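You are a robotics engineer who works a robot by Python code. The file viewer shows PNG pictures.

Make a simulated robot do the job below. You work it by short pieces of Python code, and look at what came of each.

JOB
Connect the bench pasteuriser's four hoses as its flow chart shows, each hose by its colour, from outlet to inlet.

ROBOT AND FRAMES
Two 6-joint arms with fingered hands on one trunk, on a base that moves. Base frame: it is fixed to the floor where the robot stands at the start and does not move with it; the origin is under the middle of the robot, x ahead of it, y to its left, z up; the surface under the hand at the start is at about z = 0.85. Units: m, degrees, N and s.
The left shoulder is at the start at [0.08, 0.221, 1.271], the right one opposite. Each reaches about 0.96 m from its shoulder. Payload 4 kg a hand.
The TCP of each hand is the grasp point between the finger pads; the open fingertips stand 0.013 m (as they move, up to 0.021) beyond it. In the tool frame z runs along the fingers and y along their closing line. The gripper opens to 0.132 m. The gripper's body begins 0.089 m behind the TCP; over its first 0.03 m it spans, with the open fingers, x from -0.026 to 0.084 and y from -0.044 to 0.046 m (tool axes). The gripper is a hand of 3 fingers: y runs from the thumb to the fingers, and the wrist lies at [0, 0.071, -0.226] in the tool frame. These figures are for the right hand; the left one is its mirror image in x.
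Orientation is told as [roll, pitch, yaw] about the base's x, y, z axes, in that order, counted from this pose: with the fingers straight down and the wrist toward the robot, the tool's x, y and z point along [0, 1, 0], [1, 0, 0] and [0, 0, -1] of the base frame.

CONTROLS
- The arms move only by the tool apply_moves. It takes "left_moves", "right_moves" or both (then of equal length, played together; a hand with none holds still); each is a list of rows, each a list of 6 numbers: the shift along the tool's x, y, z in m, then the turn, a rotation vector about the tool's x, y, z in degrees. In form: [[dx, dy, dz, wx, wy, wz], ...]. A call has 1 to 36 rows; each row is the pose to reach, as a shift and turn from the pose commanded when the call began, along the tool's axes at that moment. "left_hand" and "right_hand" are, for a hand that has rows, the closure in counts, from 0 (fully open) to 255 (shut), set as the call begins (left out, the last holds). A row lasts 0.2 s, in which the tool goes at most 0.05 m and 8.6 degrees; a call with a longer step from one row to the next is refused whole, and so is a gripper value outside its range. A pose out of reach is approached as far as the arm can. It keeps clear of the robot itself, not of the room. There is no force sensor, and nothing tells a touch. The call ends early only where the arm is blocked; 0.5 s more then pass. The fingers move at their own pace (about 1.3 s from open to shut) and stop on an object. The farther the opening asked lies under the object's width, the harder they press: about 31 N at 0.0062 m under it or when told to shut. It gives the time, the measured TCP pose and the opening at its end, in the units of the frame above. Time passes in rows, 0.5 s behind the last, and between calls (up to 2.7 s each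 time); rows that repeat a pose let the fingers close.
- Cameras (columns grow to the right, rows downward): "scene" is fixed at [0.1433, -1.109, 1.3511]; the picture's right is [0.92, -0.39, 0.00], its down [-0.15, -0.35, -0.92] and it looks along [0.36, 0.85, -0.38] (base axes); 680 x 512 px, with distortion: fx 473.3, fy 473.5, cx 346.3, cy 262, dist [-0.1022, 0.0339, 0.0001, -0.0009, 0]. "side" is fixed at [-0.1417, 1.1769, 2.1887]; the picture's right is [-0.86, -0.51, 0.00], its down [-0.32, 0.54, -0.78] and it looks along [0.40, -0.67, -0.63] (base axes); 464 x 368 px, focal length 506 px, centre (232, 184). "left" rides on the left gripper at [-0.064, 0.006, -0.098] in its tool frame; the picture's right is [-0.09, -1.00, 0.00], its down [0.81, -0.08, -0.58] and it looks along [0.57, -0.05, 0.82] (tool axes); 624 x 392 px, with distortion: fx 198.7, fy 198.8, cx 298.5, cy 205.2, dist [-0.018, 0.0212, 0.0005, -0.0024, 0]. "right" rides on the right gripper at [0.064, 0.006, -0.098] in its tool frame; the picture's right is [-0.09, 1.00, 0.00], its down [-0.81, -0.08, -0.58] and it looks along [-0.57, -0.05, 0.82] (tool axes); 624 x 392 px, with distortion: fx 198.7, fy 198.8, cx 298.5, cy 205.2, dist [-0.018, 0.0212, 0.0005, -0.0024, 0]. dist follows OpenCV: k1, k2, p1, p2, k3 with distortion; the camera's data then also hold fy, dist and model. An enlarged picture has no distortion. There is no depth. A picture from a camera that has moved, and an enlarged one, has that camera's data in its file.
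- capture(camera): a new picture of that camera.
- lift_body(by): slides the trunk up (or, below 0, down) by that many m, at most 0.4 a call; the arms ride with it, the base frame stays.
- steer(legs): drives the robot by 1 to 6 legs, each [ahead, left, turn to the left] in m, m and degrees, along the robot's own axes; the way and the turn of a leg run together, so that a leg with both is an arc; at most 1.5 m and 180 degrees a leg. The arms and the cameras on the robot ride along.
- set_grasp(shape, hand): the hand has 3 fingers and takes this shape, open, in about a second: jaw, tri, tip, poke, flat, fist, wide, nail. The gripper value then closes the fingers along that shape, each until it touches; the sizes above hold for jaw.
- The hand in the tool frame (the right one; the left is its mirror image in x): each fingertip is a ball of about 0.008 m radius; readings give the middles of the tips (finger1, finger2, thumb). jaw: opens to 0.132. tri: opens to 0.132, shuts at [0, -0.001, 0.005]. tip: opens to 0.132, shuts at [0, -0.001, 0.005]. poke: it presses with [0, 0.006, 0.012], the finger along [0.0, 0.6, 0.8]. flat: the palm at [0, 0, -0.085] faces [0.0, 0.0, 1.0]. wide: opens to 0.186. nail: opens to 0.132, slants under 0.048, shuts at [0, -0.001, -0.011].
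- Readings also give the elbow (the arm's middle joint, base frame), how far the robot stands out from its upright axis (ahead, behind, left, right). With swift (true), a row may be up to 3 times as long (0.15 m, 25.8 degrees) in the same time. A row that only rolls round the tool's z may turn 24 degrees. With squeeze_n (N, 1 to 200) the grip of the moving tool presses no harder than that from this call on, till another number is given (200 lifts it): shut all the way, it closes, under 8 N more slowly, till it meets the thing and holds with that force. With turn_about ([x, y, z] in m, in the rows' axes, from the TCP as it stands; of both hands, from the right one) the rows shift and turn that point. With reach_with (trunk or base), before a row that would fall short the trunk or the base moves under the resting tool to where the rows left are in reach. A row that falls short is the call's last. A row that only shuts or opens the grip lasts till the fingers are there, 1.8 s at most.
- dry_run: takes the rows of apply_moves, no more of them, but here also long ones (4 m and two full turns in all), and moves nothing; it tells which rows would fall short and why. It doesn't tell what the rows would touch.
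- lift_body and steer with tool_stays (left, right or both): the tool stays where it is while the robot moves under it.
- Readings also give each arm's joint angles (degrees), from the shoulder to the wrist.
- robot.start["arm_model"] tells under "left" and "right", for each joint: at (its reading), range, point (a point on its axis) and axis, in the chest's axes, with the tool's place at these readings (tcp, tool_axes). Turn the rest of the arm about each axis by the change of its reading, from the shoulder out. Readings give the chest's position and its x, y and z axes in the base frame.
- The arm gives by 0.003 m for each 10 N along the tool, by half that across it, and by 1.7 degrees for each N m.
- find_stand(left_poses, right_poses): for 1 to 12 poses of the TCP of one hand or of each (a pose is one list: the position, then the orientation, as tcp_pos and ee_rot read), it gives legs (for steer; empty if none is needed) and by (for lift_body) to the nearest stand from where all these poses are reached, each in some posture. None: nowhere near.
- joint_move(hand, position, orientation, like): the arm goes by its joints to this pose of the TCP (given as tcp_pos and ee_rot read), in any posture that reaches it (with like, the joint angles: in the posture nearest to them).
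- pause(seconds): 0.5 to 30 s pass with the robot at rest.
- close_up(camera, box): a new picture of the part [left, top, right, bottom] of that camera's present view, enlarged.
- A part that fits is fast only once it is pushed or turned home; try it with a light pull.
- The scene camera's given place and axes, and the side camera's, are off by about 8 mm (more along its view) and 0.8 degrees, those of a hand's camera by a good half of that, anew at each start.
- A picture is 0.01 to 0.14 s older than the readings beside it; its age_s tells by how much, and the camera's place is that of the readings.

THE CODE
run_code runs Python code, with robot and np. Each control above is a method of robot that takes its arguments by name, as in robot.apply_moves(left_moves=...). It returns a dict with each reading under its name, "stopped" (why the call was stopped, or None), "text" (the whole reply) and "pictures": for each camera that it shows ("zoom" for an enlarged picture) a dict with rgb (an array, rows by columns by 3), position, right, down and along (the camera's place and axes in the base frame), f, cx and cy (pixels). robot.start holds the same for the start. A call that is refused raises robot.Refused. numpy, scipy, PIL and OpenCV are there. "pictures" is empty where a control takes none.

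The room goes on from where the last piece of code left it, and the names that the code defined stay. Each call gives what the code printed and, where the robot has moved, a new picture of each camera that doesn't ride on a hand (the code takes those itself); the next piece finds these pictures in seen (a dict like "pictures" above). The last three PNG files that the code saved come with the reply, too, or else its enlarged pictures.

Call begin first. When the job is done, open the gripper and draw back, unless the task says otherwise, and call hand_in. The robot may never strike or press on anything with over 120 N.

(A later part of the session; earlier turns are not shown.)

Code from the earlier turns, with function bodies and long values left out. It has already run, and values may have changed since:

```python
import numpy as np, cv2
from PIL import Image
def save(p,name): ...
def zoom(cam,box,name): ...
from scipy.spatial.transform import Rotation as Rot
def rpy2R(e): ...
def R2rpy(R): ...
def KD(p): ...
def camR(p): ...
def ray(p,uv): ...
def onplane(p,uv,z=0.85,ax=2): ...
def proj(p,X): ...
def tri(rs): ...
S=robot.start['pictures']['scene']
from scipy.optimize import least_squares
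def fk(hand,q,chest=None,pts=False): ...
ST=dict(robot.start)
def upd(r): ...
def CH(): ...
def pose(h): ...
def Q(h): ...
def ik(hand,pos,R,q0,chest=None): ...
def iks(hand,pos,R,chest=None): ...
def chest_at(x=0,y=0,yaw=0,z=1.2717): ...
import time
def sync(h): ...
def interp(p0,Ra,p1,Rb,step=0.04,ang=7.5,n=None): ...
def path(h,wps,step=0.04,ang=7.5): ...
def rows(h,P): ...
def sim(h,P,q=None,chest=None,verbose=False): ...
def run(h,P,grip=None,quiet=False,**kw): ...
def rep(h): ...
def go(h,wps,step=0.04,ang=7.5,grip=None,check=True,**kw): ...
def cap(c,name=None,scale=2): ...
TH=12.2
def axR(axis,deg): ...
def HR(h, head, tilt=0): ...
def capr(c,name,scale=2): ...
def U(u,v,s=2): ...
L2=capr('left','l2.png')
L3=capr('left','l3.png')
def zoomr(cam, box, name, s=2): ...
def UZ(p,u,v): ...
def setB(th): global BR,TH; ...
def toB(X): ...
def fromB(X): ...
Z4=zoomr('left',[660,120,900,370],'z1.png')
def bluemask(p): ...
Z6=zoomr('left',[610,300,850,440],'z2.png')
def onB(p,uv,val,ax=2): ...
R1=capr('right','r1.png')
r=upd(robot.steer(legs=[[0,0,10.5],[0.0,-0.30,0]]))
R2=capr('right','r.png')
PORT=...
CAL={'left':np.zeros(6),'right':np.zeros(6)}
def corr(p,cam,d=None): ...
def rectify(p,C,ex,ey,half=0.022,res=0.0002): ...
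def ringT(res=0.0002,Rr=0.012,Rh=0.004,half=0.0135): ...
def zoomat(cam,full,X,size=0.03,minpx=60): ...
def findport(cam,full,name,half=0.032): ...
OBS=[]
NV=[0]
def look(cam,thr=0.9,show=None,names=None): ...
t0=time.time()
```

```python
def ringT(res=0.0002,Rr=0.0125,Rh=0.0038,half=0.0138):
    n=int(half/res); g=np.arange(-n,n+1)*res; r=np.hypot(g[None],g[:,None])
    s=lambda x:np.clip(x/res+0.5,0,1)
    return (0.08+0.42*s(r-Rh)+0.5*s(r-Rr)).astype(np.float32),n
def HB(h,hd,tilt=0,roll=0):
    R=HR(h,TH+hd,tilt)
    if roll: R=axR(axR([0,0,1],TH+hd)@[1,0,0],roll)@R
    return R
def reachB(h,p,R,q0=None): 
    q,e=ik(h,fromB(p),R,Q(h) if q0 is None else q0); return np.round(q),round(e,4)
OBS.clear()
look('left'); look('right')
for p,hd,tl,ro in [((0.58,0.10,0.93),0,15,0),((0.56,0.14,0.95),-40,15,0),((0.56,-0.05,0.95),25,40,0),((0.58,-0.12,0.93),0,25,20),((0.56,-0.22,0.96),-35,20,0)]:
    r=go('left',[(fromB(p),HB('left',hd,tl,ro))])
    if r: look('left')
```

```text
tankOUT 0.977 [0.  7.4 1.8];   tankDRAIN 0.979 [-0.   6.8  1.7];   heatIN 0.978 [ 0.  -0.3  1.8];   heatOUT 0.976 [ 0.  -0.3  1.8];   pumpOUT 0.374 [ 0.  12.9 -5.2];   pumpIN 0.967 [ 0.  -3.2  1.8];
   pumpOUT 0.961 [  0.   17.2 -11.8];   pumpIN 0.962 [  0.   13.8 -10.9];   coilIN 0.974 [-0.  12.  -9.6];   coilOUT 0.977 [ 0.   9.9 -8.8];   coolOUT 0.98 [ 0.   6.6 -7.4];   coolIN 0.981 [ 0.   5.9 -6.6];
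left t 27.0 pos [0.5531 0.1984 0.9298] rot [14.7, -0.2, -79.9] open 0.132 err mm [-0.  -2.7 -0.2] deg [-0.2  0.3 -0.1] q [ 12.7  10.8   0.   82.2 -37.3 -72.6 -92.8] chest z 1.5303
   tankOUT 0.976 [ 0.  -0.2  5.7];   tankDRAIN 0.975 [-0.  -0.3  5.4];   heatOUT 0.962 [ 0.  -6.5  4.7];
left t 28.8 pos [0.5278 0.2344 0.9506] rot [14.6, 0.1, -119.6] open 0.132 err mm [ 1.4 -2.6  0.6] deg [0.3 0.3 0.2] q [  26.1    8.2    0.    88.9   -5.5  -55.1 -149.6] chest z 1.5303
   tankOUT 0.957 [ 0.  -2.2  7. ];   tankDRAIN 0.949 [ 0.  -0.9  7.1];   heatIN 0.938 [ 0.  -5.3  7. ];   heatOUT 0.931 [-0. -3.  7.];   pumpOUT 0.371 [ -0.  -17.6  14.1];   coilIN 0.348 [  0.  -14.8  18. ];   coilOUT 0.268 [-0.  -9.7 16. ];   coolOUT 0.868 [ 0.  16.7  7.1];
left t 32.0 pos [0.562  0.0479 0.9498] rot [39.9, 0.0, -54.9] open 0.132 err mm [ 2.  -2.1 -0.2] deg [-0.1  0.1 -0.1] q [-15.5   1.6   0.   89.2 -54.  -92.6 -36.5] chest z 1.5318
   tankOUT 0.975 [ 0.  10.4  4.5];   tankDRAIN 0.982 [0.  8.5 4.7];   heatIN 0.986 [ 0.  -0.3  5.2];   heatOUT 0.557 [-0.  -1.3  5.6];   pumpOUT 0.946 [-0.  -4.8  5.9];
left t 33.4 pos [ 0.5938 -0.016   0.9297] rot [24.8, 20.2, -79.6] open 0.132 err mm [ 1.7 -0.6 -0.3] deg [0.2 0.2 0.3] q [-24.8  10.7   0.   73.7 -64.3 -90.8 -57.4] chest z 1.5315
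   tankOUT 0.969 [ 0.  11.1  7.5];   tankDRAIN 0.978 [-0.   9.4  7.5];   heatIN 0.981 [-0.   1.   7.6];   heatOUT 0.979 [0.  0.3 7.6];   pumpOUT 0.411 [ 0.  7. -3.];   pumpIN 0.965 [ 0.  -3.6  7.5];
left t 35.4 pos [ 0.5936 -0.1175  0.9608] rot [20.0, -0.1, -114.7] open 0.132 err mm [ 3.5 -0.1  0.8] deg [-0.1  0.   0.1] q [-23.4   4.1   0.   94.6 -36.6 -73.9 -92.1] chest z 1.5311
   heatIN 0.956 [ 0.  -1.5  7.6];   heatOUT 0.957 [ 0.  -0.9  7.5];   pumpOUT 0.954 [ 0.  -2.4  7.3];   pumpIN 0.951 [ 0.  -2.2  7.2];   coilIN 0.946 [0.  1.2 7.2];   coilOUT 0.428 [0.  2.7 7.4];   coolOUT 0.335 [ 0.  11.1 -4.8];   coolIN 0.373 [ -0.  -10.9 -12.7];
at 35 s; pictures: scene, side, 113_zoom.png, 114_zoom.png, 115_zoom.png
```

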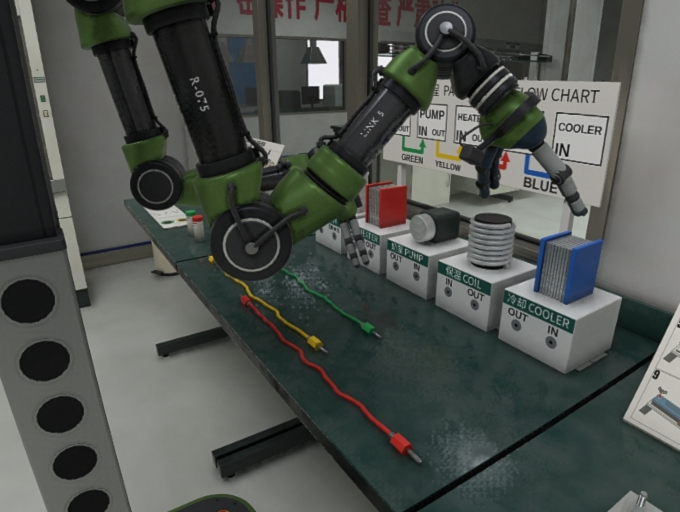

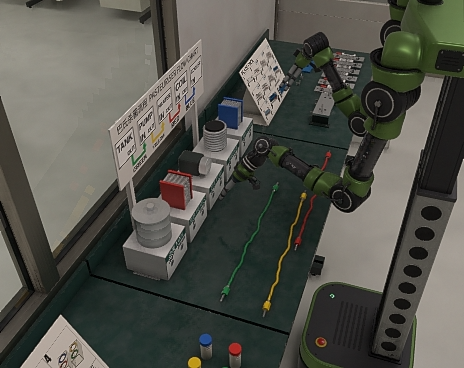

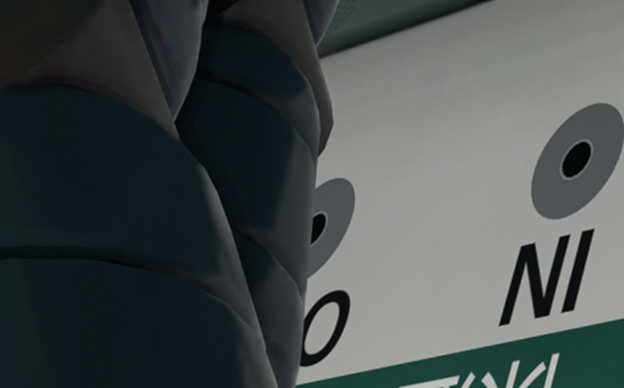

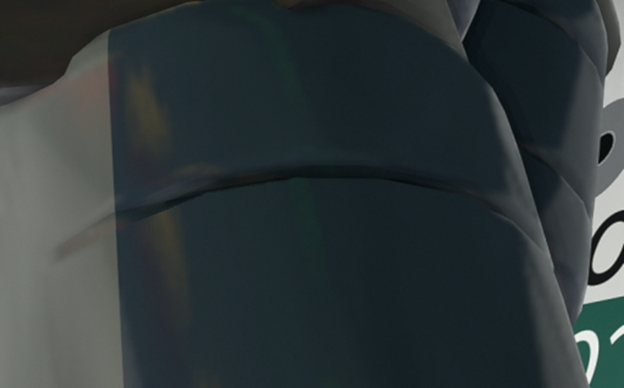

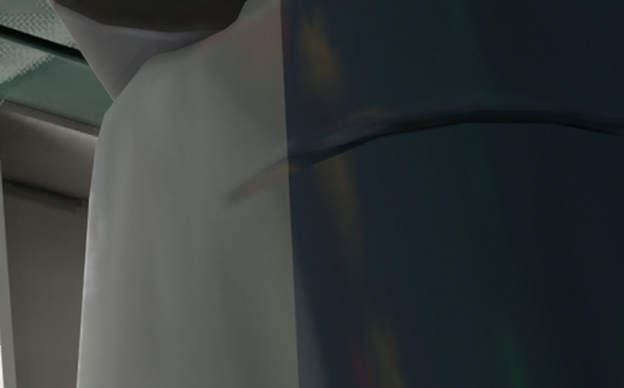

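```python
def goB(h,p,R=None,resync=True,**kw):
    if resync: sync(h)
    return go(h,[(fromB(p) if p is not None else None,R)],**kw)
r=goB('left',(0.50,0.06,1.03),HB('left',-15,25)); look('left')
for p,hd,tl,ro in [((0.55,-0.66,1.0),0,20,0),((0.58,-0.62,0.93),0,15,0),((0.56,-0.70,0.95),40,15,0),((0.56,-0.52,0.95),-25,40,0),((0.58,-0.45,0.93),0,25,-20),((0.56,-0.33,0.96),35,20,0),((0.56,-0.22,0.95),10,30,0)]:
    r=goB('right',p,HB('right',hd,tl,ro))
    if r: look('right',show='a.png')
```

```text
left t 37.5 pos [0.4808 0.1468 1.0306] rot [25.2, 0.2, -95.0] open 0.132 err mm [-0.7 -0.8  0.6] deg [ 0.2 -0.2 -0.2] q [  16.    -8.4    0.   118.2  -23.7  -69.7 -112.3] chest z 1.531
   tankOUT 0.959 [ 0.  -0.1  4.4];   tankDRAIN 0.958 [0.  0.8 4.4];   heatIN 0.953 [-0.  -4.3  4.6];   heatOUT 0.948 [ 0.  -2.8  4.6];   pumpOUT 0.346 [-0.   8.   6.8];   pumpIN 0.372 [-0.  -1.2  4.9];   coilIN 0.934 [0.  2.8 4.9];   coilOUT 0.931 [0.  5.7 5.1];
right t 39.2 pos [ 0.6577 -0.553   1.0004] rot [-19.8, 0.1, 100.2] open 0.1321 err mm [-0.5 -0.8  0.4] deg [-0.1  0.2 -0. ] q [ 11.2   2.4   0.  103.2 -36.4 -80.2 -95.3] chest z 1.531
   pumpIN 0.95 [ 0.  14.6 -1.2];   coilIN 0.96 [ 0.  12.  -0.8];   coolOUT 0.971 [0.  4.8 0. ];   coolIN 0.97 [0.  3.3 0.5];
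right t 40.4 pos [ 0.6824 -0.5057  0.931 ] rot [-15.3, -0.1, 100.3] open 0.1321 err mm [1.8 1.8 1. ] deg [ 0.2 -0.3  0.1] q [  4.6   8.6   0.   84.9 -39.6 -78.2 -85.6] chest z 1.531
   coilIN 0.547 [ 0.  12.5  2.1];   coilOUT 0.511 [ -0.   12.1 -12.2];   coolOUT 0.972 [0.  4.5 3.8];   coolIN 0.979 [0.  3.2 4.4];
right t 42.2 pos [ 0.6749 -0.5903  0.949 ] rot [-15.2, 0.1, 140.4] open 0.1321 err mm [-0.2 -0.5 -1. ] deg [ 0.1 -0.2  0.2] q [  24.1    5.5    0.    91.9   -7.3  -55.5 -146.4] chest z 1.5315
   tankOUT 0.421 [  0.   14.  -15.2];   heatIN 0.305 [  0.  -11.9  14.2];   pumpOUT 0.338 [-0.  -9.2 11. ];   pumpIN 0.402 [  0.  -10.2  17.8];   coilOUT 0.95 [ 0.  17.1 -0.4];   coolOUT 0.957 [ 0.  11.2  1. ];   coolIN 0.961 [0.  8.8 2. ];
right t 44.7 pos [ 0.6431 -0.4109  0.9513] rot [-40.1, 0.3, 74.9] open 0.1321 err mm [-0.1  1.7  1.3] deg [-0.3 -0.  -0.3] q [-17.8   1.7   0.   89.1 -54.2 -95.3 -34.6] chest z 1.5305
   coilIN 0.631 [0.  2.  6.7];   coilOUT 0.989 [-0.   0.3  7. ];   coolOUT 0.986 [ 0.  -2.4  7.3];   coolIN 0.984 [ 0.  -2.8  7.5];
right t 46.5 pos [ 0.6491 -0.3419  0.9287] rot [-24.6, 19.6, 100.4] open 0.1321 err mm [-1.4 -1.7 -1.3] deg [0.3 0.4 0.1] q [-26.1  11.1   0.   73.3 -63.5 -92.5 -56.5] chest z 1.5305
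   pumpOUT 0.968 [0.  5.1 3.1];   pumpIN 0.37 [ 0.  12.5  1.5];   coilIN 0.982 [0.  0.6 4. ];   coilOUT 0.981 [ 0.  -1.4  4.4];   coolOUT 0.532 [ 0.  -5.2  4.7];   coolIN 0.976 [ 0.  -6.1  5.4];
right t 48.3 pos [ 0.6125 -0.2255  0.9602] rot [-20.0, 0.3, 135.3] open 0.1321 err mm [2.9 0.1 0.2] deg [-0.2 -0.2  0.1] q [-27.8   6.2   0.   92.1 -38.8 -76.7 -87.8] chest z 1.5305
   tankOUT 0.326 [  0.    9.  -15.8];   heatIN 0.967 [0.  7.3 2.6];   heatOUT 0.971 [0.  5.2 3.3];   pumpOUT 0.978 [ 0.  -0.2  4.3];   pumpIN 0.98 [ 0.  -2.9  5. ];   coilIN 0.987 [ 0.  -3.8  6. ];   coilOUT 0.975 [-0.  -5.2  6.8];
right t 49.6 pos [ 0.5876 -0.1186  0.952 ] rot [-30.0, 0.2, 110.0] open 0.1321 err mm [-2.5 -1.2  2. ] deg [-0.2 -0.1 -0.2] q [-44.3  17.3   0.   72.8 -48.5 -93.1 -45.3] chest z 1.5311
   tankOUT 0.965 [ 0.  12.1  2.7];   tankDRAIN 0.975 [-0.  10.2  3.3];   heatOUT 0.981 [ 0.  -0.7  4.9];   pumpOUT 0.986 [ 0.  -5.5  5.7];   pumpIN 0.981 [ 0.  -8.   6.2];   coilIN 0.985 [ 0.  -8.5  7.1];   coilOUT 0.985 [-0.  -9.5  7.8];
at 50 s; pictures: scene, side
```

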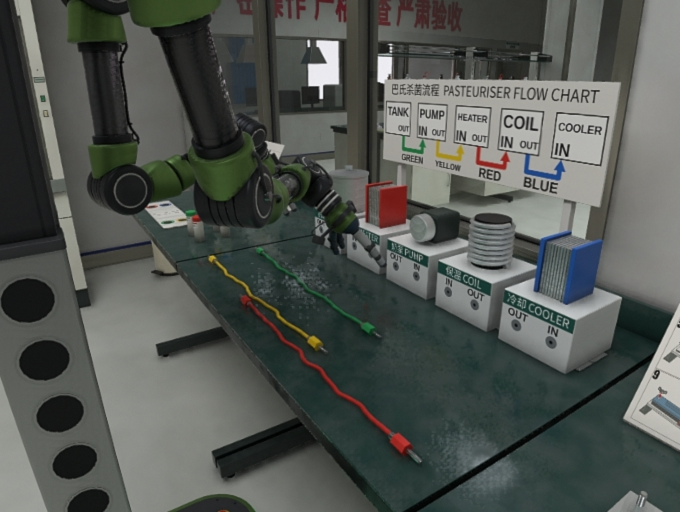

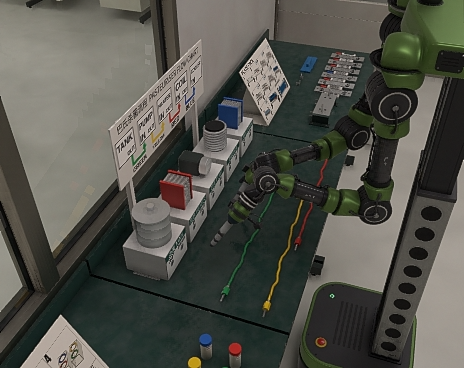

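```python
def bundle(obs,sp=0.0004,sr=0.1):
    names=list(PORT); views=sorted({o['view'] for o in obs}); vi={v:i for i,v in enumerate(views)}
    pre=[]
    for o in obs:
        p=o['p']; pre.append((0 if o['cam']=='left' else 1,names.index(o['name']),vi[o['view']],np.array(p['position']),camR(p),(np.array(o['uv'])-[p['cx'],p['cy']])/p['f']))
    ci=np.array([a[0] for a in pre]);ni=np.array([a[1] for a in pre]);wi=np.array([a[2] for a in pre]);C=np.array([a[3] for a in pre]);Rm=np.array([a[4] for a in pre]);N=np.array([a[5] for a in pre])
    P0=np.array([PORT[n] for n in names])
    def f(x,raw=False):
        cal=x[:12].reshape(2,6);P=x[12:42].reshape(10,3);V=x[42:].reshape(-1,6)
        d=cal[ci]+V[wi]
        Xc=np.einsum('nij,ni->nj',Rm,P[ni]-C)-d[:,:3]
        Xc=Rot.from_rotvec(d[:,3:]).inv().apply(Xc)
        e=(Xc[:,:2]/Xc[:,2:]-N)
        if raw: return e*Xc[:,2:]*1000
        sig=np.hypot(0.0004,0.00015/Xc[:,2:])
        return np.r_[(e/sig).ravel(),(V[:,:3]/sp).ravel(),(V[:,3:]/np.radians(sr)).ravel(),(cal[:,:3]/0.005).ravel(),(cal[:,3:]/0.01).ravel(),((P-P0)/0.05).ravel()]
    x0=np.r_[CAL['left'],CAL['right'],P0.ravel(),np.zeros(6*len(views))]
    s=least_squares(f,x0,x_scale=0.001)
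    cov=np.linalg.inv(s.jac.T@s.jac); sd=np.sqrt(np.diag(cov))
    e=f(s.x,True); print('cost',s.cost,'n',len(obs),'rms mm',np.sqrt((e**2).mean()),'max',np.abs(e).max())
    V=s.x[42:].reshape(-1,6); print('view rms',V[:,:3].std(0)*1000,np.degrees(V[:,3:].std(0)))
    for i,c in enumerate(['left','right']):
        CAL[c]=s.x[6*i:6*i+6].copy(); print(c,CAL[c][:3]*1000,np.degrees(CAL[c][3:]),'sd',sd[6*i:6*i+3]*1000,np.degrees(sd[6*i+3:6*i+6]))
    for i,n in enumerate(names):
        PORT[n]=s.x[12+3*i:15+3*i].copy(); print(n,toB(PORT[n]),np.round(sd[12+3*i:15+3*i]*1000,2))
    return s
s=bundle(OBS)
```

```text
cost 32.85107439226938 n 67 rms mm 0.05197794656804612 max 0.15518306575504753
view rms [0.366 0.328 0.347] [0.0845 0.0414 0.0531]
left [-4.3325 -0.0638 -1.0505] [-0.0431 -0.5406  0.1248] sd [0.4824 0.8053 0.5539] [0.1016 0.0687 0.07  ]
right [-0.9807 -1.2522  2.2152] [-0.3803 -0.1471  0.4649] sd [0.4843 0.8162 0.5187] [0.1011 0.0658 0.0657]
tankOUT [0.667  0.1483 0.9011] [0.61 0.53 0.93]
tankDRAIN [0.6666 0.0683 0.9011] [0.53 0.51 0.87]
heatIN [ 0.666  -0.0415  0.9013] [0.49 0.49 0.8 ]
heatOUT [ 0.6657 -0.1213  0.9012] [0.48 0.47 0.78]
pumpOUT [ 0.6655 -0.2311  0.901 ] [0.46 0.46 0.8 ]
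pumpIN [ 0.6652 -0.3111  0.9011] [0.46 0.48 0.79]
coilIN [ 0.6648 -0.4211  0.901 ] [0.47 0.5  0.79]
coilOUT [ 0.6646 -0.5011  0.901 ] [0.52 0.51 0.8 ]
coolOUT [ 0.6642 -0.6113  0.9008] [0.54 0.56 0.88]
coolIN [ 0.6639 -0.6914  0.9008] [0.6  0.56 0.93]
at 50 s; pictures: none, as the robot has not moved
```

```python
setB(10.0)
for n in PORT: print(n,toB(PORT[n]))
cL=lambda p:corr(p,'left'); cR_=lambda p:corr(p,'right')
for n,a,b in [('tankFL',(763,571),(845,594)),('tankBL',(668,446),(669,496)),('tankTBL',(672,375),(676,421)),('lip',(577,403),(529,503)),('liptop',(569,359),(508,454)),('chartBL',(760,171),(707,140)),('mull',(454,367),(333,556))]:
    X,e=tri([ray(cL(L2),U(*a)),ray(cL(L3),U(*b))]); print(n,toB(X),np.round(e,4))
for n,a,b in [('easelFL',(889,508),(820,643)),('easelBL',(803,435),(756,501)),('easelTL',(838,288),(784,331)),('chartBR',(660,293),(565,321)),('chartTR',(653,95),(528,75)),('coolFR',(781,515),(677,621)),('coolTBR',(741,398),(659,440)),('plateTF',(746,354),(617,415)),('plateTB',(719,333),(617,377))]:
    X,e=tri([ray(cR_(R1),U(*a)),ray(cR_(R2),U(*b))]); print(n,toB(X),np.round(e,4))
m=bluemask(Z4); ys,xs=np.nonzero(m)
for y in list(range(ys.min(),ys.max(),24))+[ys.max()-8,ys.max()-4,ys.max()-1]:
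    k=ys==y
    if k.sum()>1: print(y,k.sum(),onB(cL(Z4),(xs[k].mean(),y),0.855))
print('post L',onB(cL(Z4),UZ(Z4,206,355),0.85),onB(cL(Z4),UZ(Z4,232,361),0.85),'post R',onB(cL(Z4),UZ(Z4,333,84),0.85),onB(cL(Z4),UZ(Z4,346,87),0.85))
print('robot',toB([*ST['robot x, y, heading'][:2],0]))
```

```text
tankOUT [0.6665 0.1506 0.9011]
tankDRAIN [0.6663 0.0707 0.9011]
heatIN [ 0.6662 -0.0391  0.9013]
heatOUT [ 0.6661 -0.1189  0.9012]
pumpOUT [ 0.6663 -0.2288  0.901 ]
pumpIN [ 0.6663 -0.3087  0.9011]
coilIN [ 0.6663 -0.4188  0.901 ]
coilOUT [ 0.6663 -0.4988  0.901 ]
coolOUT [ 0.6663 -0.609   0.9008]
coolIN [ 0.6663 -0.6891  0.9008]
tankFL [0.6657 0.1833 0.8417] [0.0017 0.0017]
tankBL [0.8257 0.1835 0.8427] [0.0017 0.0017]
tankTBL [0.8251 0.1876 0.9615] [0.001 0.001]
lip [0.9333 0.2533 0.8457] [0.001 0.001]
liptop [0.94   0.2513 0.9156] [0.0001 0.0001]
chartBL [0.865  0.0886 1.1154] [0.0003 0.0003]
mull [0.9675 0.3665 0.9335] [0.0003 0.0003]
easelFL [ 0.6239 -0.8571  0.8629] [0.0008 0.0008]
easelBL [ 0.8122 -0.859   0.8578] [0.0025 0.0025]
easelTL [ 0.7749 -0.8581  1.1164] [0.0003 0.0003]
chartBR [ 0.8586 -0.6301  1.1177] [0.0001 0.0001]
chartTR [ 0.8511 -0.6296  1.352 ] [0.0003 0.0003]
coolFR [ 0.6668 -0.7296  0.8495] [0.0004 0.0004]
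coolTBR [ 0.8032 -0.7312  0.9674] [0.0099 0.0099]
plateTF [ 0.7071 -0.6877  1.0735] [0.0012 0.0012]
plateTB [ 0.783  -0.6876  1.0747] [0.001 0.001]
62 3 [ 0.8536 -0.0224  0.855 ]
86 26 [ 0.8629 -0.0502  0.855 ]
110 8 [ 0.8619 -0.0856  0.855 ]
134 8 [ 0.8616 -0.124   0.855 ]
158 9 [ 0.8583 -0.1675  0.855 ]
182 8 [ 0.8654 -0.2108  0.855 ]
206 6 [ 0.8559 -0.2669  0.855 ]
230 6 [ 0.8671 -0.3194  0.855 ]
254 7 [ 0.8644 -0.3857  0.855 ]
278 4 [ 0.8569 -0.4629  0.855 ]
302 5 [ 0.8615 -0.5448  0.855 ]
326 10 [ 0.863  -0.6412  0.855 ]
321 5 [ 0.8572 -0.6226  0.855 ]
325 11 [ 0.8631 -0.6368  0.855 ]
328 9 [ 0.8634 -0.6498  0.855 ]
post L [0.887  0.0232 0.85  ] [0.8676 0.0216 0.85  ] post R [ 0.8847 -0.5525  0.85  ] [ 0.8672 -0.5495  0.85  ]
robot [ 0.0023 -0.297   0.    ]
at 50 s; pictures: none, as the robot has not moved
```

```python
print(reachB('right',(0.47,-0.60,1.08),HB('right',10,25)),reachB('left',(0.42,0.02,1.08),HB('left',-15,25)))
r=goB('right',(0.47,-0.60,1.08),HB('right',10,25))
r=goB('left',(0.42,0.02,1.08),HB('left',-15,25))
r=upd(robot.steer(legs=[[0.14,0,0]])); print(r['stopped'],toB([*ST['robot x, y, heading'][:2],0]),ST['robot x, y, heading']); sync('left'); sync('right')
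print(toB(pose('left')[0]),toB(pose('right')[0]))
for hd in (50,60,70,80,90):
    print(hd,[np.round(q) for q in iks('right',fromB((0.85,-0.78,1.13)),HB('right',hd,0))])
```

```text
(array([   7.,  -12.,    0.,  130.,  -32.,  -84., -104.]), 0.0) (array([  11.,  -19.,    0.,  136.,  -26.,  -78., -112.]), 0.0)
right t 52.5 pos [ 0.5696 -0.5086  1.0762] rot [-24.9, -0.2, 110.2] open 0.1321 err mm [ 2.6  0.7 -3.8] deg [0.2 0.2 0.2] q [   7.5  -11.9    0.   129.7  -31.2  -83.4 -104. ] chest z 1.5304
left t 53.6 pos [0.41   0.0879 1.0804] rot [25.0, -0.1, -94.9] open 0.132 err mm [-0.1 -4.7  0.4] deg [-0.1  0.   0.1] q [  11.4  -19.7    0.   136.3  -25.7  -78.  -111.2] chest z 1.5304
None [ 0.1467 -0.2968  0.    ] [0.196, -0.2668, 10.8]
[0.5573 0.0193 1.0801] [ 0.6118 -0.5974  1.078 ]
50 [array([  22.,   42.,    0.,   68.,  -13.,  -72., -161.])]
60 [array([  23.,   41.,    0.,   69.,   -6.,  -70., -172.])]
70 []
80 [array([ 25.,  41.,   0.,  68.,  10., -71., 166.])]
90 [array([  26.,   42.,    0.,   67., -163.,   73.,  -25.]), array([ 26.,  42.,   0.,  67.,  17., -73., 155.])]
at 56 s; pictures: scene, side
```

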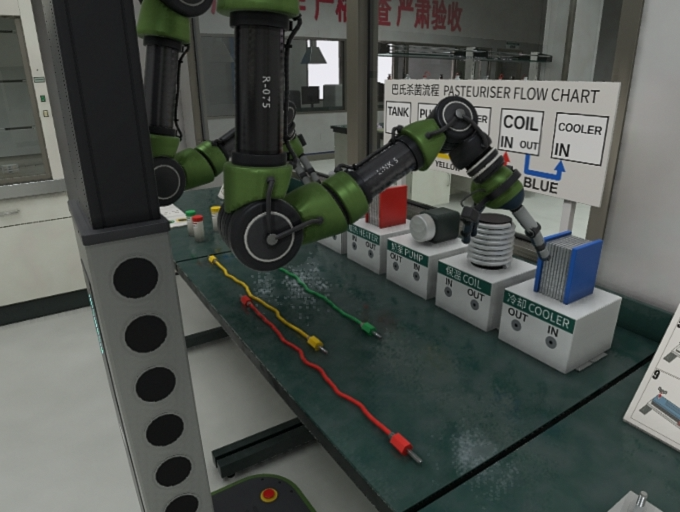

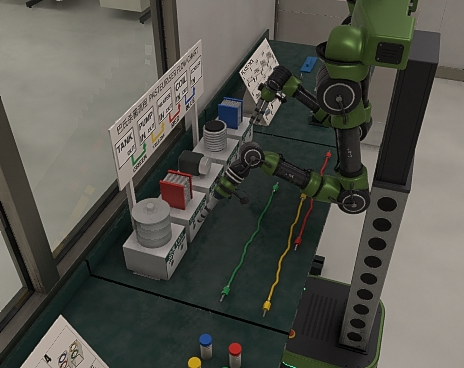

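```python
sync('right')
r=go('right',[(fromB((0.60,-0.72,1.15)),HB('right',45,20)),(fromB((0.72,-0.77,1.15)),HB('right',52,8)),(fromB((0.85,-0.77,1.14)),HB('right',54,0))],step=0.03)
R3=capr('right','r.png')
```

```text
right t 59.6 pos [ 0.9726 -0.6106  1.1386] rot [0.1, 0.0, 154.0] open 0.1321 err mm [ 1.8  0.1 -1.4] deg [-0.1  0.   0. ] q [  21.4   40.7    0.    71.5  -10.3  -73.4 -165.2] chest z 1.5317
at 60 s; pictures: scene, side, r.png
```

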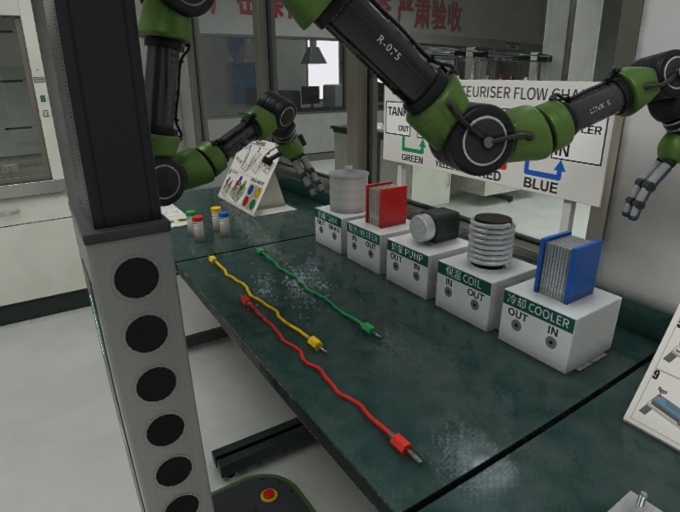

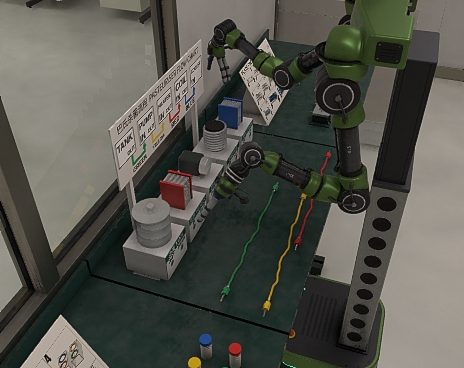

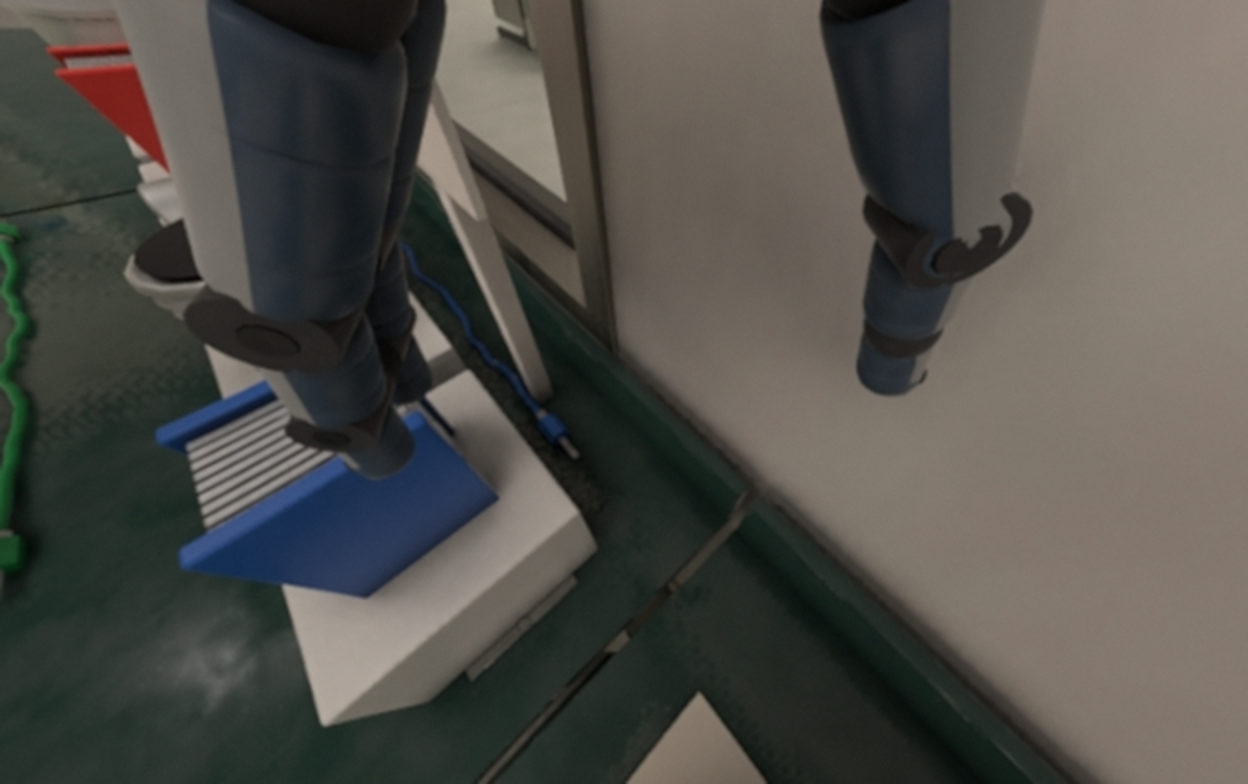

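```python
ZA=zoomr('right',[440,340,700,560],'z1.png')
c=cR_(R3)
for n,uv,z in [('boxTBR',(579,510),.97),('boxBBR',(597,548),.85),('boxTBL',(469,369),.97),('boxTFR',(325,726),.97),('lipbase',(736,532),.85),('liptopF',(744,497),.92),('liptopB',(755,490),.92),('easelBL',(700,692),.853),('plateTB',(419,415),1.07),('plateTF',(183,565),1.07),('platebaseB',(497,497),.97),('platebaseF',(367,597),.97)]:
    print(n,onB(c,U(*uv),z))
r=goB('right',(0.872,-0.765,1.085),HB('right',58,0),step=0.015)
R4=capr('right','r.png')
ZB=zoomr('right',[460,330,760,600],'z2.png')
```

```text
boxTBR [ 0.8263 -0.7302  0.97  ]
boxBBR [ 0.8258 -0.7283  0.85  ]
boxTBL [ 0.8258 -0.5765  0.97  ]
boxTFR [ 0.6709 -0.7312  0.97  ]
lipbase [ 0.9301 -0.8027  0.85  ]
liptopF [ 0.9331 -0.7923  0.92  ]
liptopB [ 0.944  -0.7944  0.92  ]
easelBL [ 0.8219 -0.8604  0.853 ]
plateTB [ 0.7895 -0.6771  1.07  ]
plateTF [ 0.699 -0.681  1.07 ]
platebaseB [ 0.7902 -0.6866  0.97  ]
platebaseF [ 0.7042 -0.6881  0.97  ]
right t 61.5 pos [ 0.9905 -0.6019  1.0847] rot [0.1, -0.1, 158.2] open 0.1321 err mm [-1.1  0.1 -0.3] deg [-0.1  0.1  0.2] q [  20.8   41.5    0.    60.9   -8.6  -63.3 -167. ] chest z 1.5313
at 61 s; pictures: scene, side, z1.png, r.png, z2.png
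```

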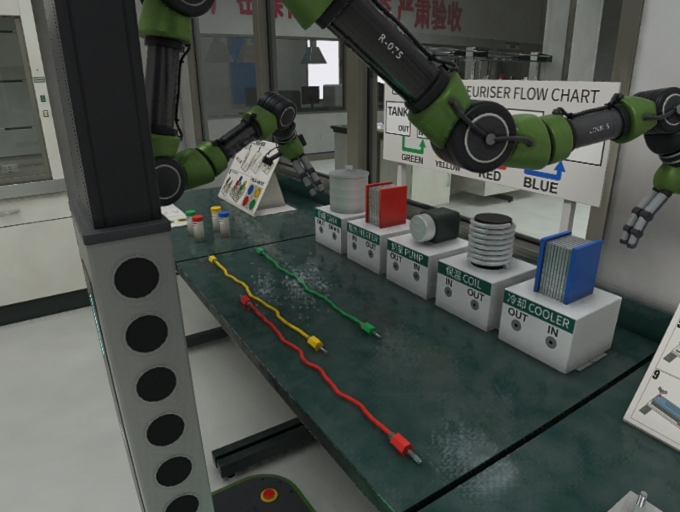

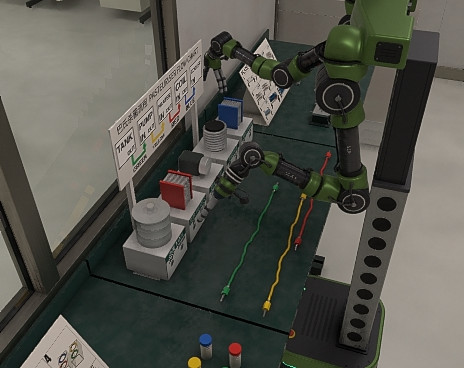

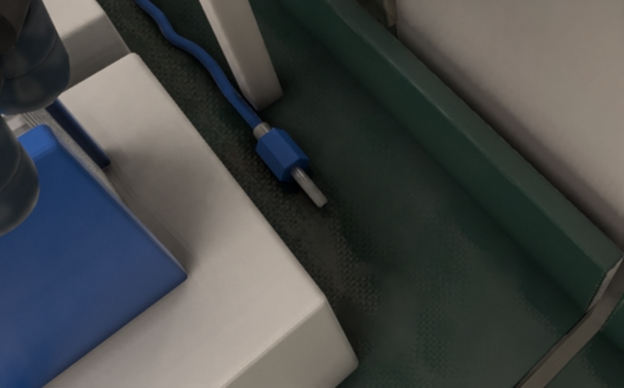

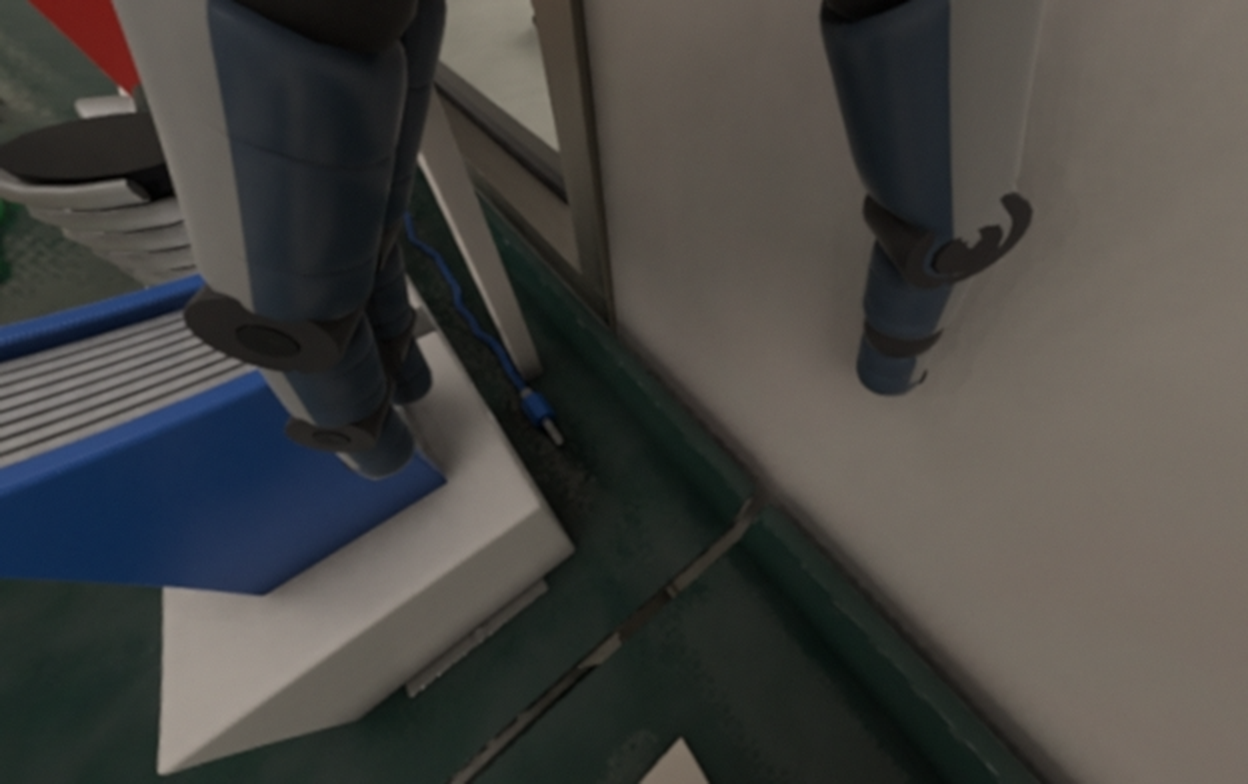

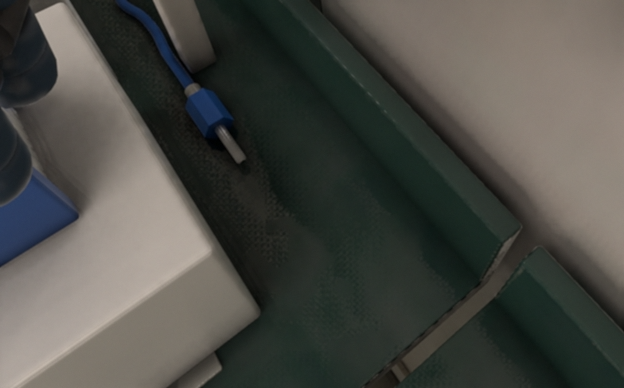

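```python
for n,a,b,z in [('tip',(323,204),(242,160),.8595),('pinbase',(297,172),(220,129),.8595),('collar',(259,128),(190,88),.8595),('postFR',(258,111),(191,73),.85),('postBR',(283,96),(216,61),.85),('boxTBR',(327,297),(214,253),.97),('boxBBR',(359,364),(260,315),.85),('lipbase',(586,314),(480,283),.85),('liptopF',(608,273),(503,245),.92),('liptopB',(623,259),(523,228),.92)]:
    X,e=tri([ray(cR_(ZA),UZ(ZA,*a)),ray(cR_(ZB),UZ(ZB,*b))])
    print(n,onB(cR_(ZA),UZ(ZA,*a),z),onB(cR_(ZB),UZ(ZB,*b),z),toB(X),np.round(e[0],4))
for n,a,b in [('frame corner',(619,350),(616,329))]:
    X,e=tri([ray(cR_(R3),U(*a)),ray(cR_(R4),U(*b))]); print(n,toB(X),e)
print(onB(cR_(R4),U(616,329),0.92),onB(cR_(R3),U(619,350),0.92))
print('chart BR',onB(cR_(R3),U(486,219),1.117),onB(cR_(R3),U(470,222),1.117))
z=zoom('scene',[560,40,680,270],'z1.png')
z=zoom('side',[190,10,280,130],'z2.png')
```

```text
tip [ 0.8621 -0.6474  0.8595] [ 0.8637 -0.6472  0.8595] [ 0.864  -0.6426  0.8498] 0.0007
pinbase [ 0.8624 -0.6205  0.8595] [ 0.8635 -0.6197  0.8595] [ 0.863  -0.62    0.8594] 0.0006
collar [ 0.8619 -0.5798  0.8595] [ 0.8629 -0.5797  0.8595] [ 0.8629 -0.5768  0.8552] 0.0004
postFR [ 0.8696 -0.5626  0.85  ] [ 0.8702 -0.5617  0.85  ] [ 0.8695 -0.5645  0.8532] 0.0004
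postBR [ 0.8881 -0.5637  0.85  ] [ 0.8892 -0.5634  0.85  ] [ 0.889  -0.562   0.8478] 0.0005
boxTBR [ 0.8261 -0.7295  0.97  ] [ 0.8263 -0.7317  0.97  ] [ 0.8263 -0.7263  0.9583] 0.0008
boxBBR [ 0.8255 -0.7279  0.85  ] [ 0.8256 -0.7281  0.85  ] [ 0.8256 -0.7275  0.8482] 0.0001
lipbase [ 0.9322 -0.7894  0.85  ] [ 0.9316 -0.7891  0.85  ] [ 0.9225 -0.7917  0.8804] 0.0001
liptopF [ 0.931  -0.7893  0.92  ] [ 0.9308 -0.7893  0.92  ] [ 0.9277 -0.7901  0.9285] 0.0001
liptopB [ 0.9411 -0.7896  0.92  ] [ 0.9438 -0.7895  0.92  ] [ 0.896  -0.8004  1.0304] 0.001
frame corner [ 0.9694 -0.586   0.8819] [0.0013928153849818087, 0.0013928153849821383]
[ 0.9507 -0.6159  0.92  ] [ 0.9536 -0.6107  0.92  ]
chart BR [ 0.8669 -0.6314  1.117 ] [ 0.8598 -0.6283  1.117 ]
at 61 s; pictures: z1.png, z2.png
```

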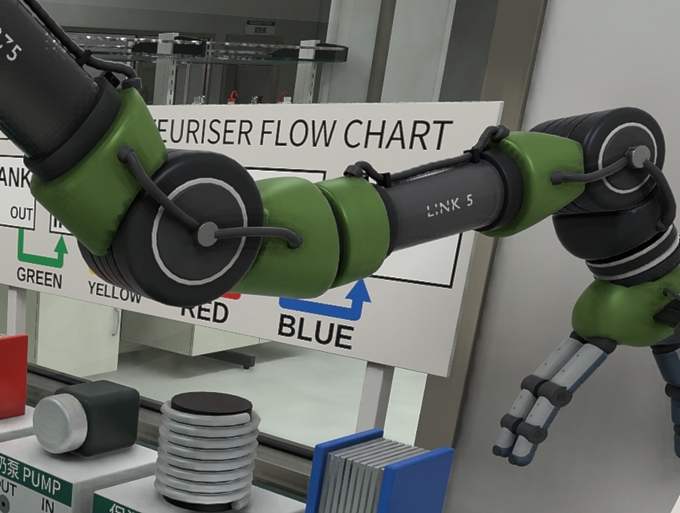

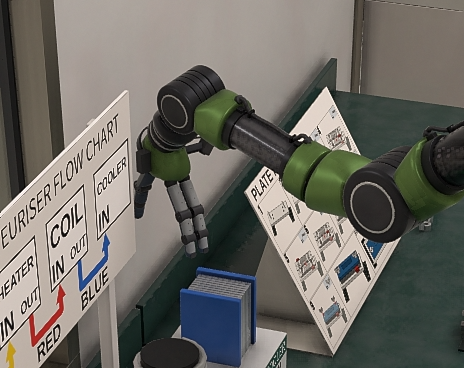

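```python
sync('right')
r=go('right',[(fromB((0.84,-0.77,1.15)),HB('right',54,0)),(fromB((0.72,-0.77,1.15)),HB('right',52,8)),(fromB((0.56,-0.74,1.12)),HB('right',45,15))],step=0.03)
for sh in ['tri','tip','nail','poke','jaw']:
    r=upd(robot.set_grasp(shape=sh,hand='right')); print(sh,'open',r['right_opening'],r['right_fingertips'])
    for g in ((150,190,220,255) if sh!='poke' else (255,)):
        r=upd(robot.apply_moves(right_moves=[[0]*6],right_hand=g)); print('  ',g,r['right_opening'],r['right_fingertips'])
```

```text
right t 64.9 pos [ 0.6797 -0.63    1.1215] rot [-15.0, 0.1, 145.1] open 0.1321 err mm [-0.3  1.5  1.5] deg [-0.1 -0.1  0.1] q [  42.8   -1.3    0.   129.9    9.6  -87.1 -168.4] chest z 1.5318
tri open 0.1321 [[0.0122, 0.0737, 0.0048], [-0.0119, 0.0738, 0.0044], [0.0, -0.0754, 0.0027]]
   150 0.0465 [[0.0119, 0.0303, 0.0047], [-0.0117, 0.0314, 0.0044], [0.0001, -0.0295, 0.0028]]
   190 0.032 [[0.0118, 0.0234, 0.0045], [-0.0118, 0.0235, 0.0053], [0.0002, -0.0229, 0.0034]]
   220 0.016 [[0.0116, 0.0165, 0.0055], [-0.0117, 0.0155, 0.005], [0.0007, -0.0166, 0.0039]]
   255 0.0 [[0.0121, 0.0, 0.0016], [-0.012, -0.0001, 0.0017], [-0.0001, 0.0029, -0.0005]]
tip open 0.132 [[0.0125, 0.0669, 0.0081], [-0.0122, 0.0665, 0.0082], [-0.0005, -0.0697, 0.0078]]
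   150 0.0534 [[0.0113, 0.0344, 0.0049], [-0.0117, 0.0358, 0.0056], [0.0002, -0.0367, 0.0046]]
   190 0.0315 [[0.0128, 0.0232, 0.0047], [-0.0122, 0.0225, 0.0053], [0.0003, -0.0216, 0.0034]]
   220 0.0174 [[0.0122, 0.017, 0.005], [-0.0118, 0.0172, 0.0045], [0.0003, -0.0188, 0.0044]]
   255 0.0 [[0.0119, 0.0006, 0.0013], [-0.0124, -0.0008, 0.0026], [-0.001, 0.0006, -0.001]]
nail open 0.1294 [[0.0111, 0.0655, 0.0079], [-0.0124, 0.0667, 0.008], [0.0001, -0.0678, 0.0065]]
   150 0.0564 [[0.0119, 0.0347, -0.0055], [-0.0121, 0.0348, -0.0056], [0.0005, -0.0345, -0.0074]]
   190 0.0331 [[0.0125, 0.0241, -0.0114], [-0.0116, 0.0242, -0.0108], [0.0006, -0.0258, -0.0135]]
   220 0.0183 [[0.0122, 0.0158, -0.0107], [-0.0118, 0.0157, -0.0111], [0.0003, -0.0175, -0.0126]]
   255 0.0 [[0.0124, 0.0004, -0.0136], [-0.013, 0.0004, -0.013], [0.0002, -0.0017, -0.0167]]
poke open 0.0 [[0.0121, 0.0126, -0.0209], [-0.0113, 0.0126, -0.0202], [-0.0004, 0.026, -0.0129]]
   255 0.0 [[0.0121, 0.0126, -0.0209], [-0.0113, 0.0126, -0.0202], [-0.0002, 0.0266, -0.0138]]
jaw open 0.1297 [[0.0121, 0.0676, 0.007], [-0.0116, 0.0675, 0.0066], [0.0005, -0.0696, 0.0074]]
   150 0.054 [[0.0129, 0.035, 0.0044], [-0.0112, 0.0348, 0.005], [0.0003, -0.0362, 0.004]]
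   190 0.0336 [[0.0127, 0.0251, 0.0053], [-0.0118, 0.0244, 0.0051], [0.0, -0.0263, 0.0039]]
   220 0.0167 [[0.0119, 0.0147, 0.0044], [-0.0116, 0.0154, 0.0046], [0.0004, -0.0146, 0.003]]
   255 0.0 [[0.0119, 0.0011, 0.0032], [-0.0119, 0.0016, 0.0034], [0.0, 0.0021, 0.0001]]
at 94 s; pictures: scene, side
```

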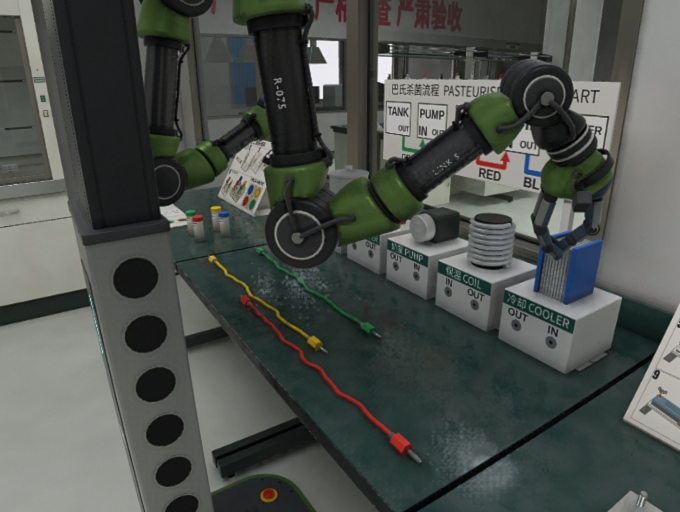

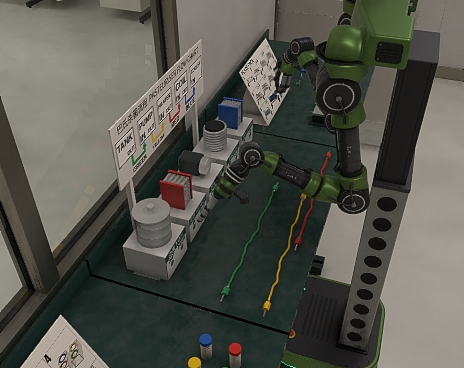

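```python
r=goB('right',(0.52,-0.74,1.04),HB('right',33,0),grip=190)
CAL['scene']=np.zeros(6); CAL['side']=np.zeros(6)
full=cap('scene')
def zoomat(cam,full,X,size=0.03,minpx=60):
    c=corr(full,cam); uv=proj(c,X)[0]; depth=(X-c['position'])@c['along']; H,W=full['rgb'].shape[:2]
    if depth<0.03: return None
    w=max(minpx/2,size*c['f']/depth*1.25)
    if not(8<uv[0]<W-8 and 8<uv[1]<H-8): return None
    box=[int(max(0,uv[0]-w)),int(max(0,uv[1]-w*0.8)),int(min(W,uv[0]+w)),int(min(H,uv[1]+w*0.8))]
    return robot.close_up(camera=cam,box=box)['pictures']['zoom']
for n,uv in dict(coolIN=(551.5,342),coolOUT=(515.5,325),coilOUT=(474,305),coilIN=(448,292),tankOUT=(321,227)).items(): print(n,proj(full,PORT[n])[0],uv)
p,R=pose('right')
zs=zoomat('scene',full,p+R@[0,0.02,-0.13],0.16)
save(zs,'z1.png')
print(proj(zs,[p+R@np.array(t) for t in ST['right_fingertips']]))
```

```text
right t 95.4 pos [ 0.6409 -0.6396  1.0395] rot [-0.2, -0.1, 132.8] open 0.0343 err mm [ 0.3 -1.1 -0.5] deg [ 0.2 -0.1 -0.2] q [  34.2   -9.2    0.   124.3  -15.1  -77.9 -158. ] chest z 1.5318
coolIN [546.2063 333.0147] (551.5, 342)
coolOUT [512.1414 315.7207] (515.5, 325)
coilOUT [471.4128 295.0529] (474, 305)
coilIN [445.5305 281.985 ] (448, 292)
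tankOUT [320.8981 219.3792] (321, 227)
[[288.3351 450.6234]
 [294.7084 437.4392]
 [368.3255 457.268 ]]
at 95 s; pictures: scene, side, z1.png
```

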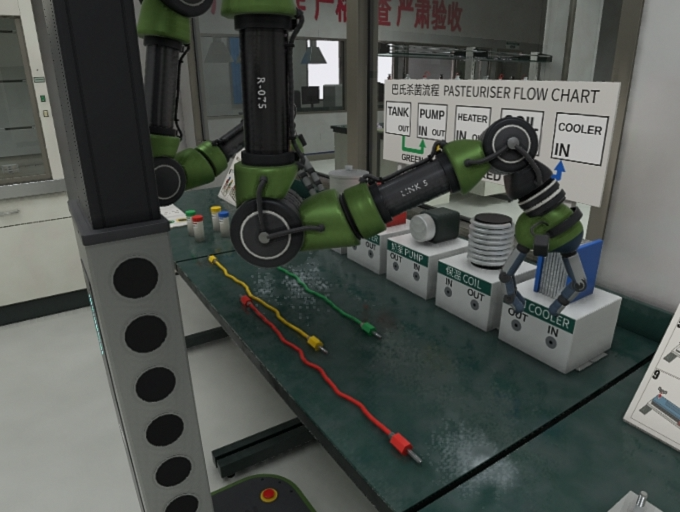

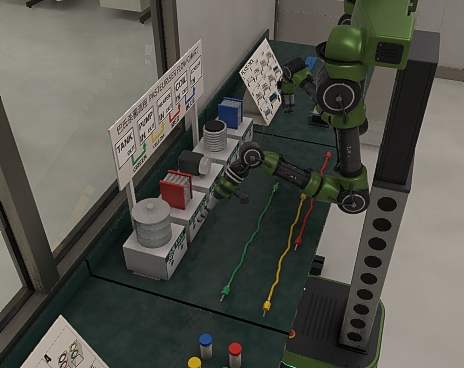

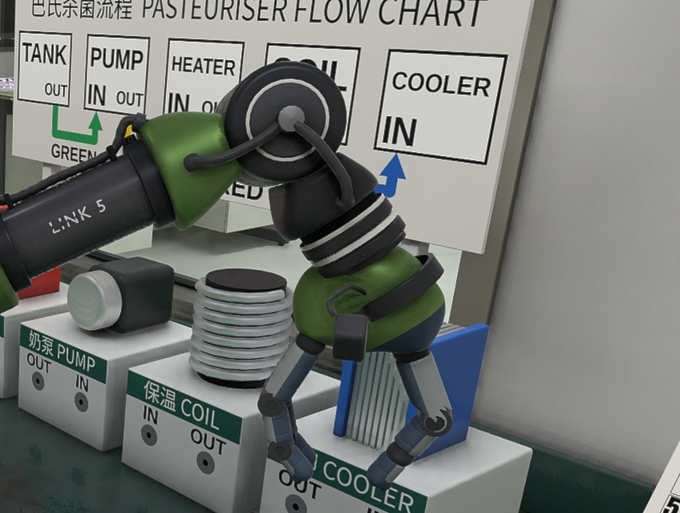

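```python
pts=[(PORT['coolIN'],(551.5,342)),(PORT['coolOUT'],(515.5,325)),(PORT['coilOUT'],(474,305)),(PORT['coilIN'],(448,292)),(PORT['tankOUT'],(321,227))]
def fitfixed(cam,data,prior=True):
    def f(d):
        e=[(proj(corr(p,cam,d),X)[0]-np.array(uv))/p['f']/s for p,X,uv,s in data]
        return np.r_[np.ravel(e),d[:3]/0.01,d[3:]/0.014]
    s=least_squares(f,CAL[cam],x_scale=0.001); CAL[cam]=s.x; print(cam,s.x[:3]*1000,np.degrees(s.x[3:]),'cost',s.cost); return s
fitfixed('scene',[(full,X,uv,0.002) for X,uv in pts])
data=[]
for n in PORT:
    o=findport('scene',full,n,half=0.025)
    if o: 
        print(n,round(o['score'],2),end=' ')
        if o['score']>0.85: data.append((o['p'],PORT[n],o['uv'],0.0003))
data+=[(S,fromB((0.860,-0.630,1.117)),(600.5,207),0.003),(S,fromB((0.860,0.089,1.117)),(383,160),0.003),(S,fromB((0.8263,-0.729,0.85)),(611,354),0.003)]
s=fitfixed('scene',data)
cs=corr(zs,'scene')
print(proj(cs,[p+R@np.array(t) for t in ST['right_fingertips']]))
def gridview(c,C,ex,ey,xr,yr,res=0.0004,name='g.png'):
    gx=np.arange(xr[0],xr[1],res); gy=np.arange(yr[0],yr[1],res)
    X=C+gx[None,:,None]*ex+gy[:,None,None]*ey
    uv=proj(c,X.reshape(-1,3)).reshape(len(gy),len(gx),2).astype(np.float32)
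    im=cv2.remap(c['rgb'],uv[...,0],uv[...,1],cv2.INTER_CUBIC); im=np.clip(255*(im/255.)**0.7,0,255).astype(np.uint8)
    o=im.copy()
    for v in np.arange(np.ceil(xr[0]/0.02)*0.02,xr[1],0.02):
        x=int(round((v-xr[0])/res)); cv2.line(o,(x,0),(x,len(gy)),(255,255,0),1); cv2.putText(o,'%d'%round(v*1000),(x+2,12),0,0.4,(255,0,0),1)
    for v in np.arange(np.ceil(yr[0]/0.02)*0.02,yr[1],0.02):
        y=int(round((v-yr[0])/res)); cv2.line(o,(0,y),(len(gx),y),(255,255,0),1); cv2.putText(o,'%d'%round(v*1000),(2,y-2),0,0.4,(255,0,0),1)
    im=cv2.addWeighted(im,0.45,o,0.55,0)
    if name: Image.fromarray(im).save(name)
    return im
p,R=pose('right')
zs=robot.close_up(camera='scene',box=[430,105,650,330])['pictures']['zoom']
gridview(corr(zs,'scene'),p,R[:,1],R[:,2],(-0.12,0.2),(-0.3,0.04))
print('view dir in tool',R.T@(p-cs['position'])/np.linalg.norm(p-cs['position']))
```

```text
scene [-6.0803 -6.8628  9.201 ] [0.759  0.1506 0.238 ] cost 3.3607196513194637
tankOUT 0.41 heatIN 0.49 heatOUT 0.94 pumpOUT 0.94 pumpIN 0.94 coilIN 0.94 coilOUT 0.93 coolOUT 0.93 coolIN 0.93 scene [-9.9724  5.4639  6.5946] [1.4843 0.3084 0.0544] cost 9.167872100581235
[[300.8204 468.8965]
 [306.6156 455.7503]
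 [381.7435 475.4017]]
view dir in tool [-0.9125 -0.0066  0.4091]
at 95 s; pictures: g.png
```

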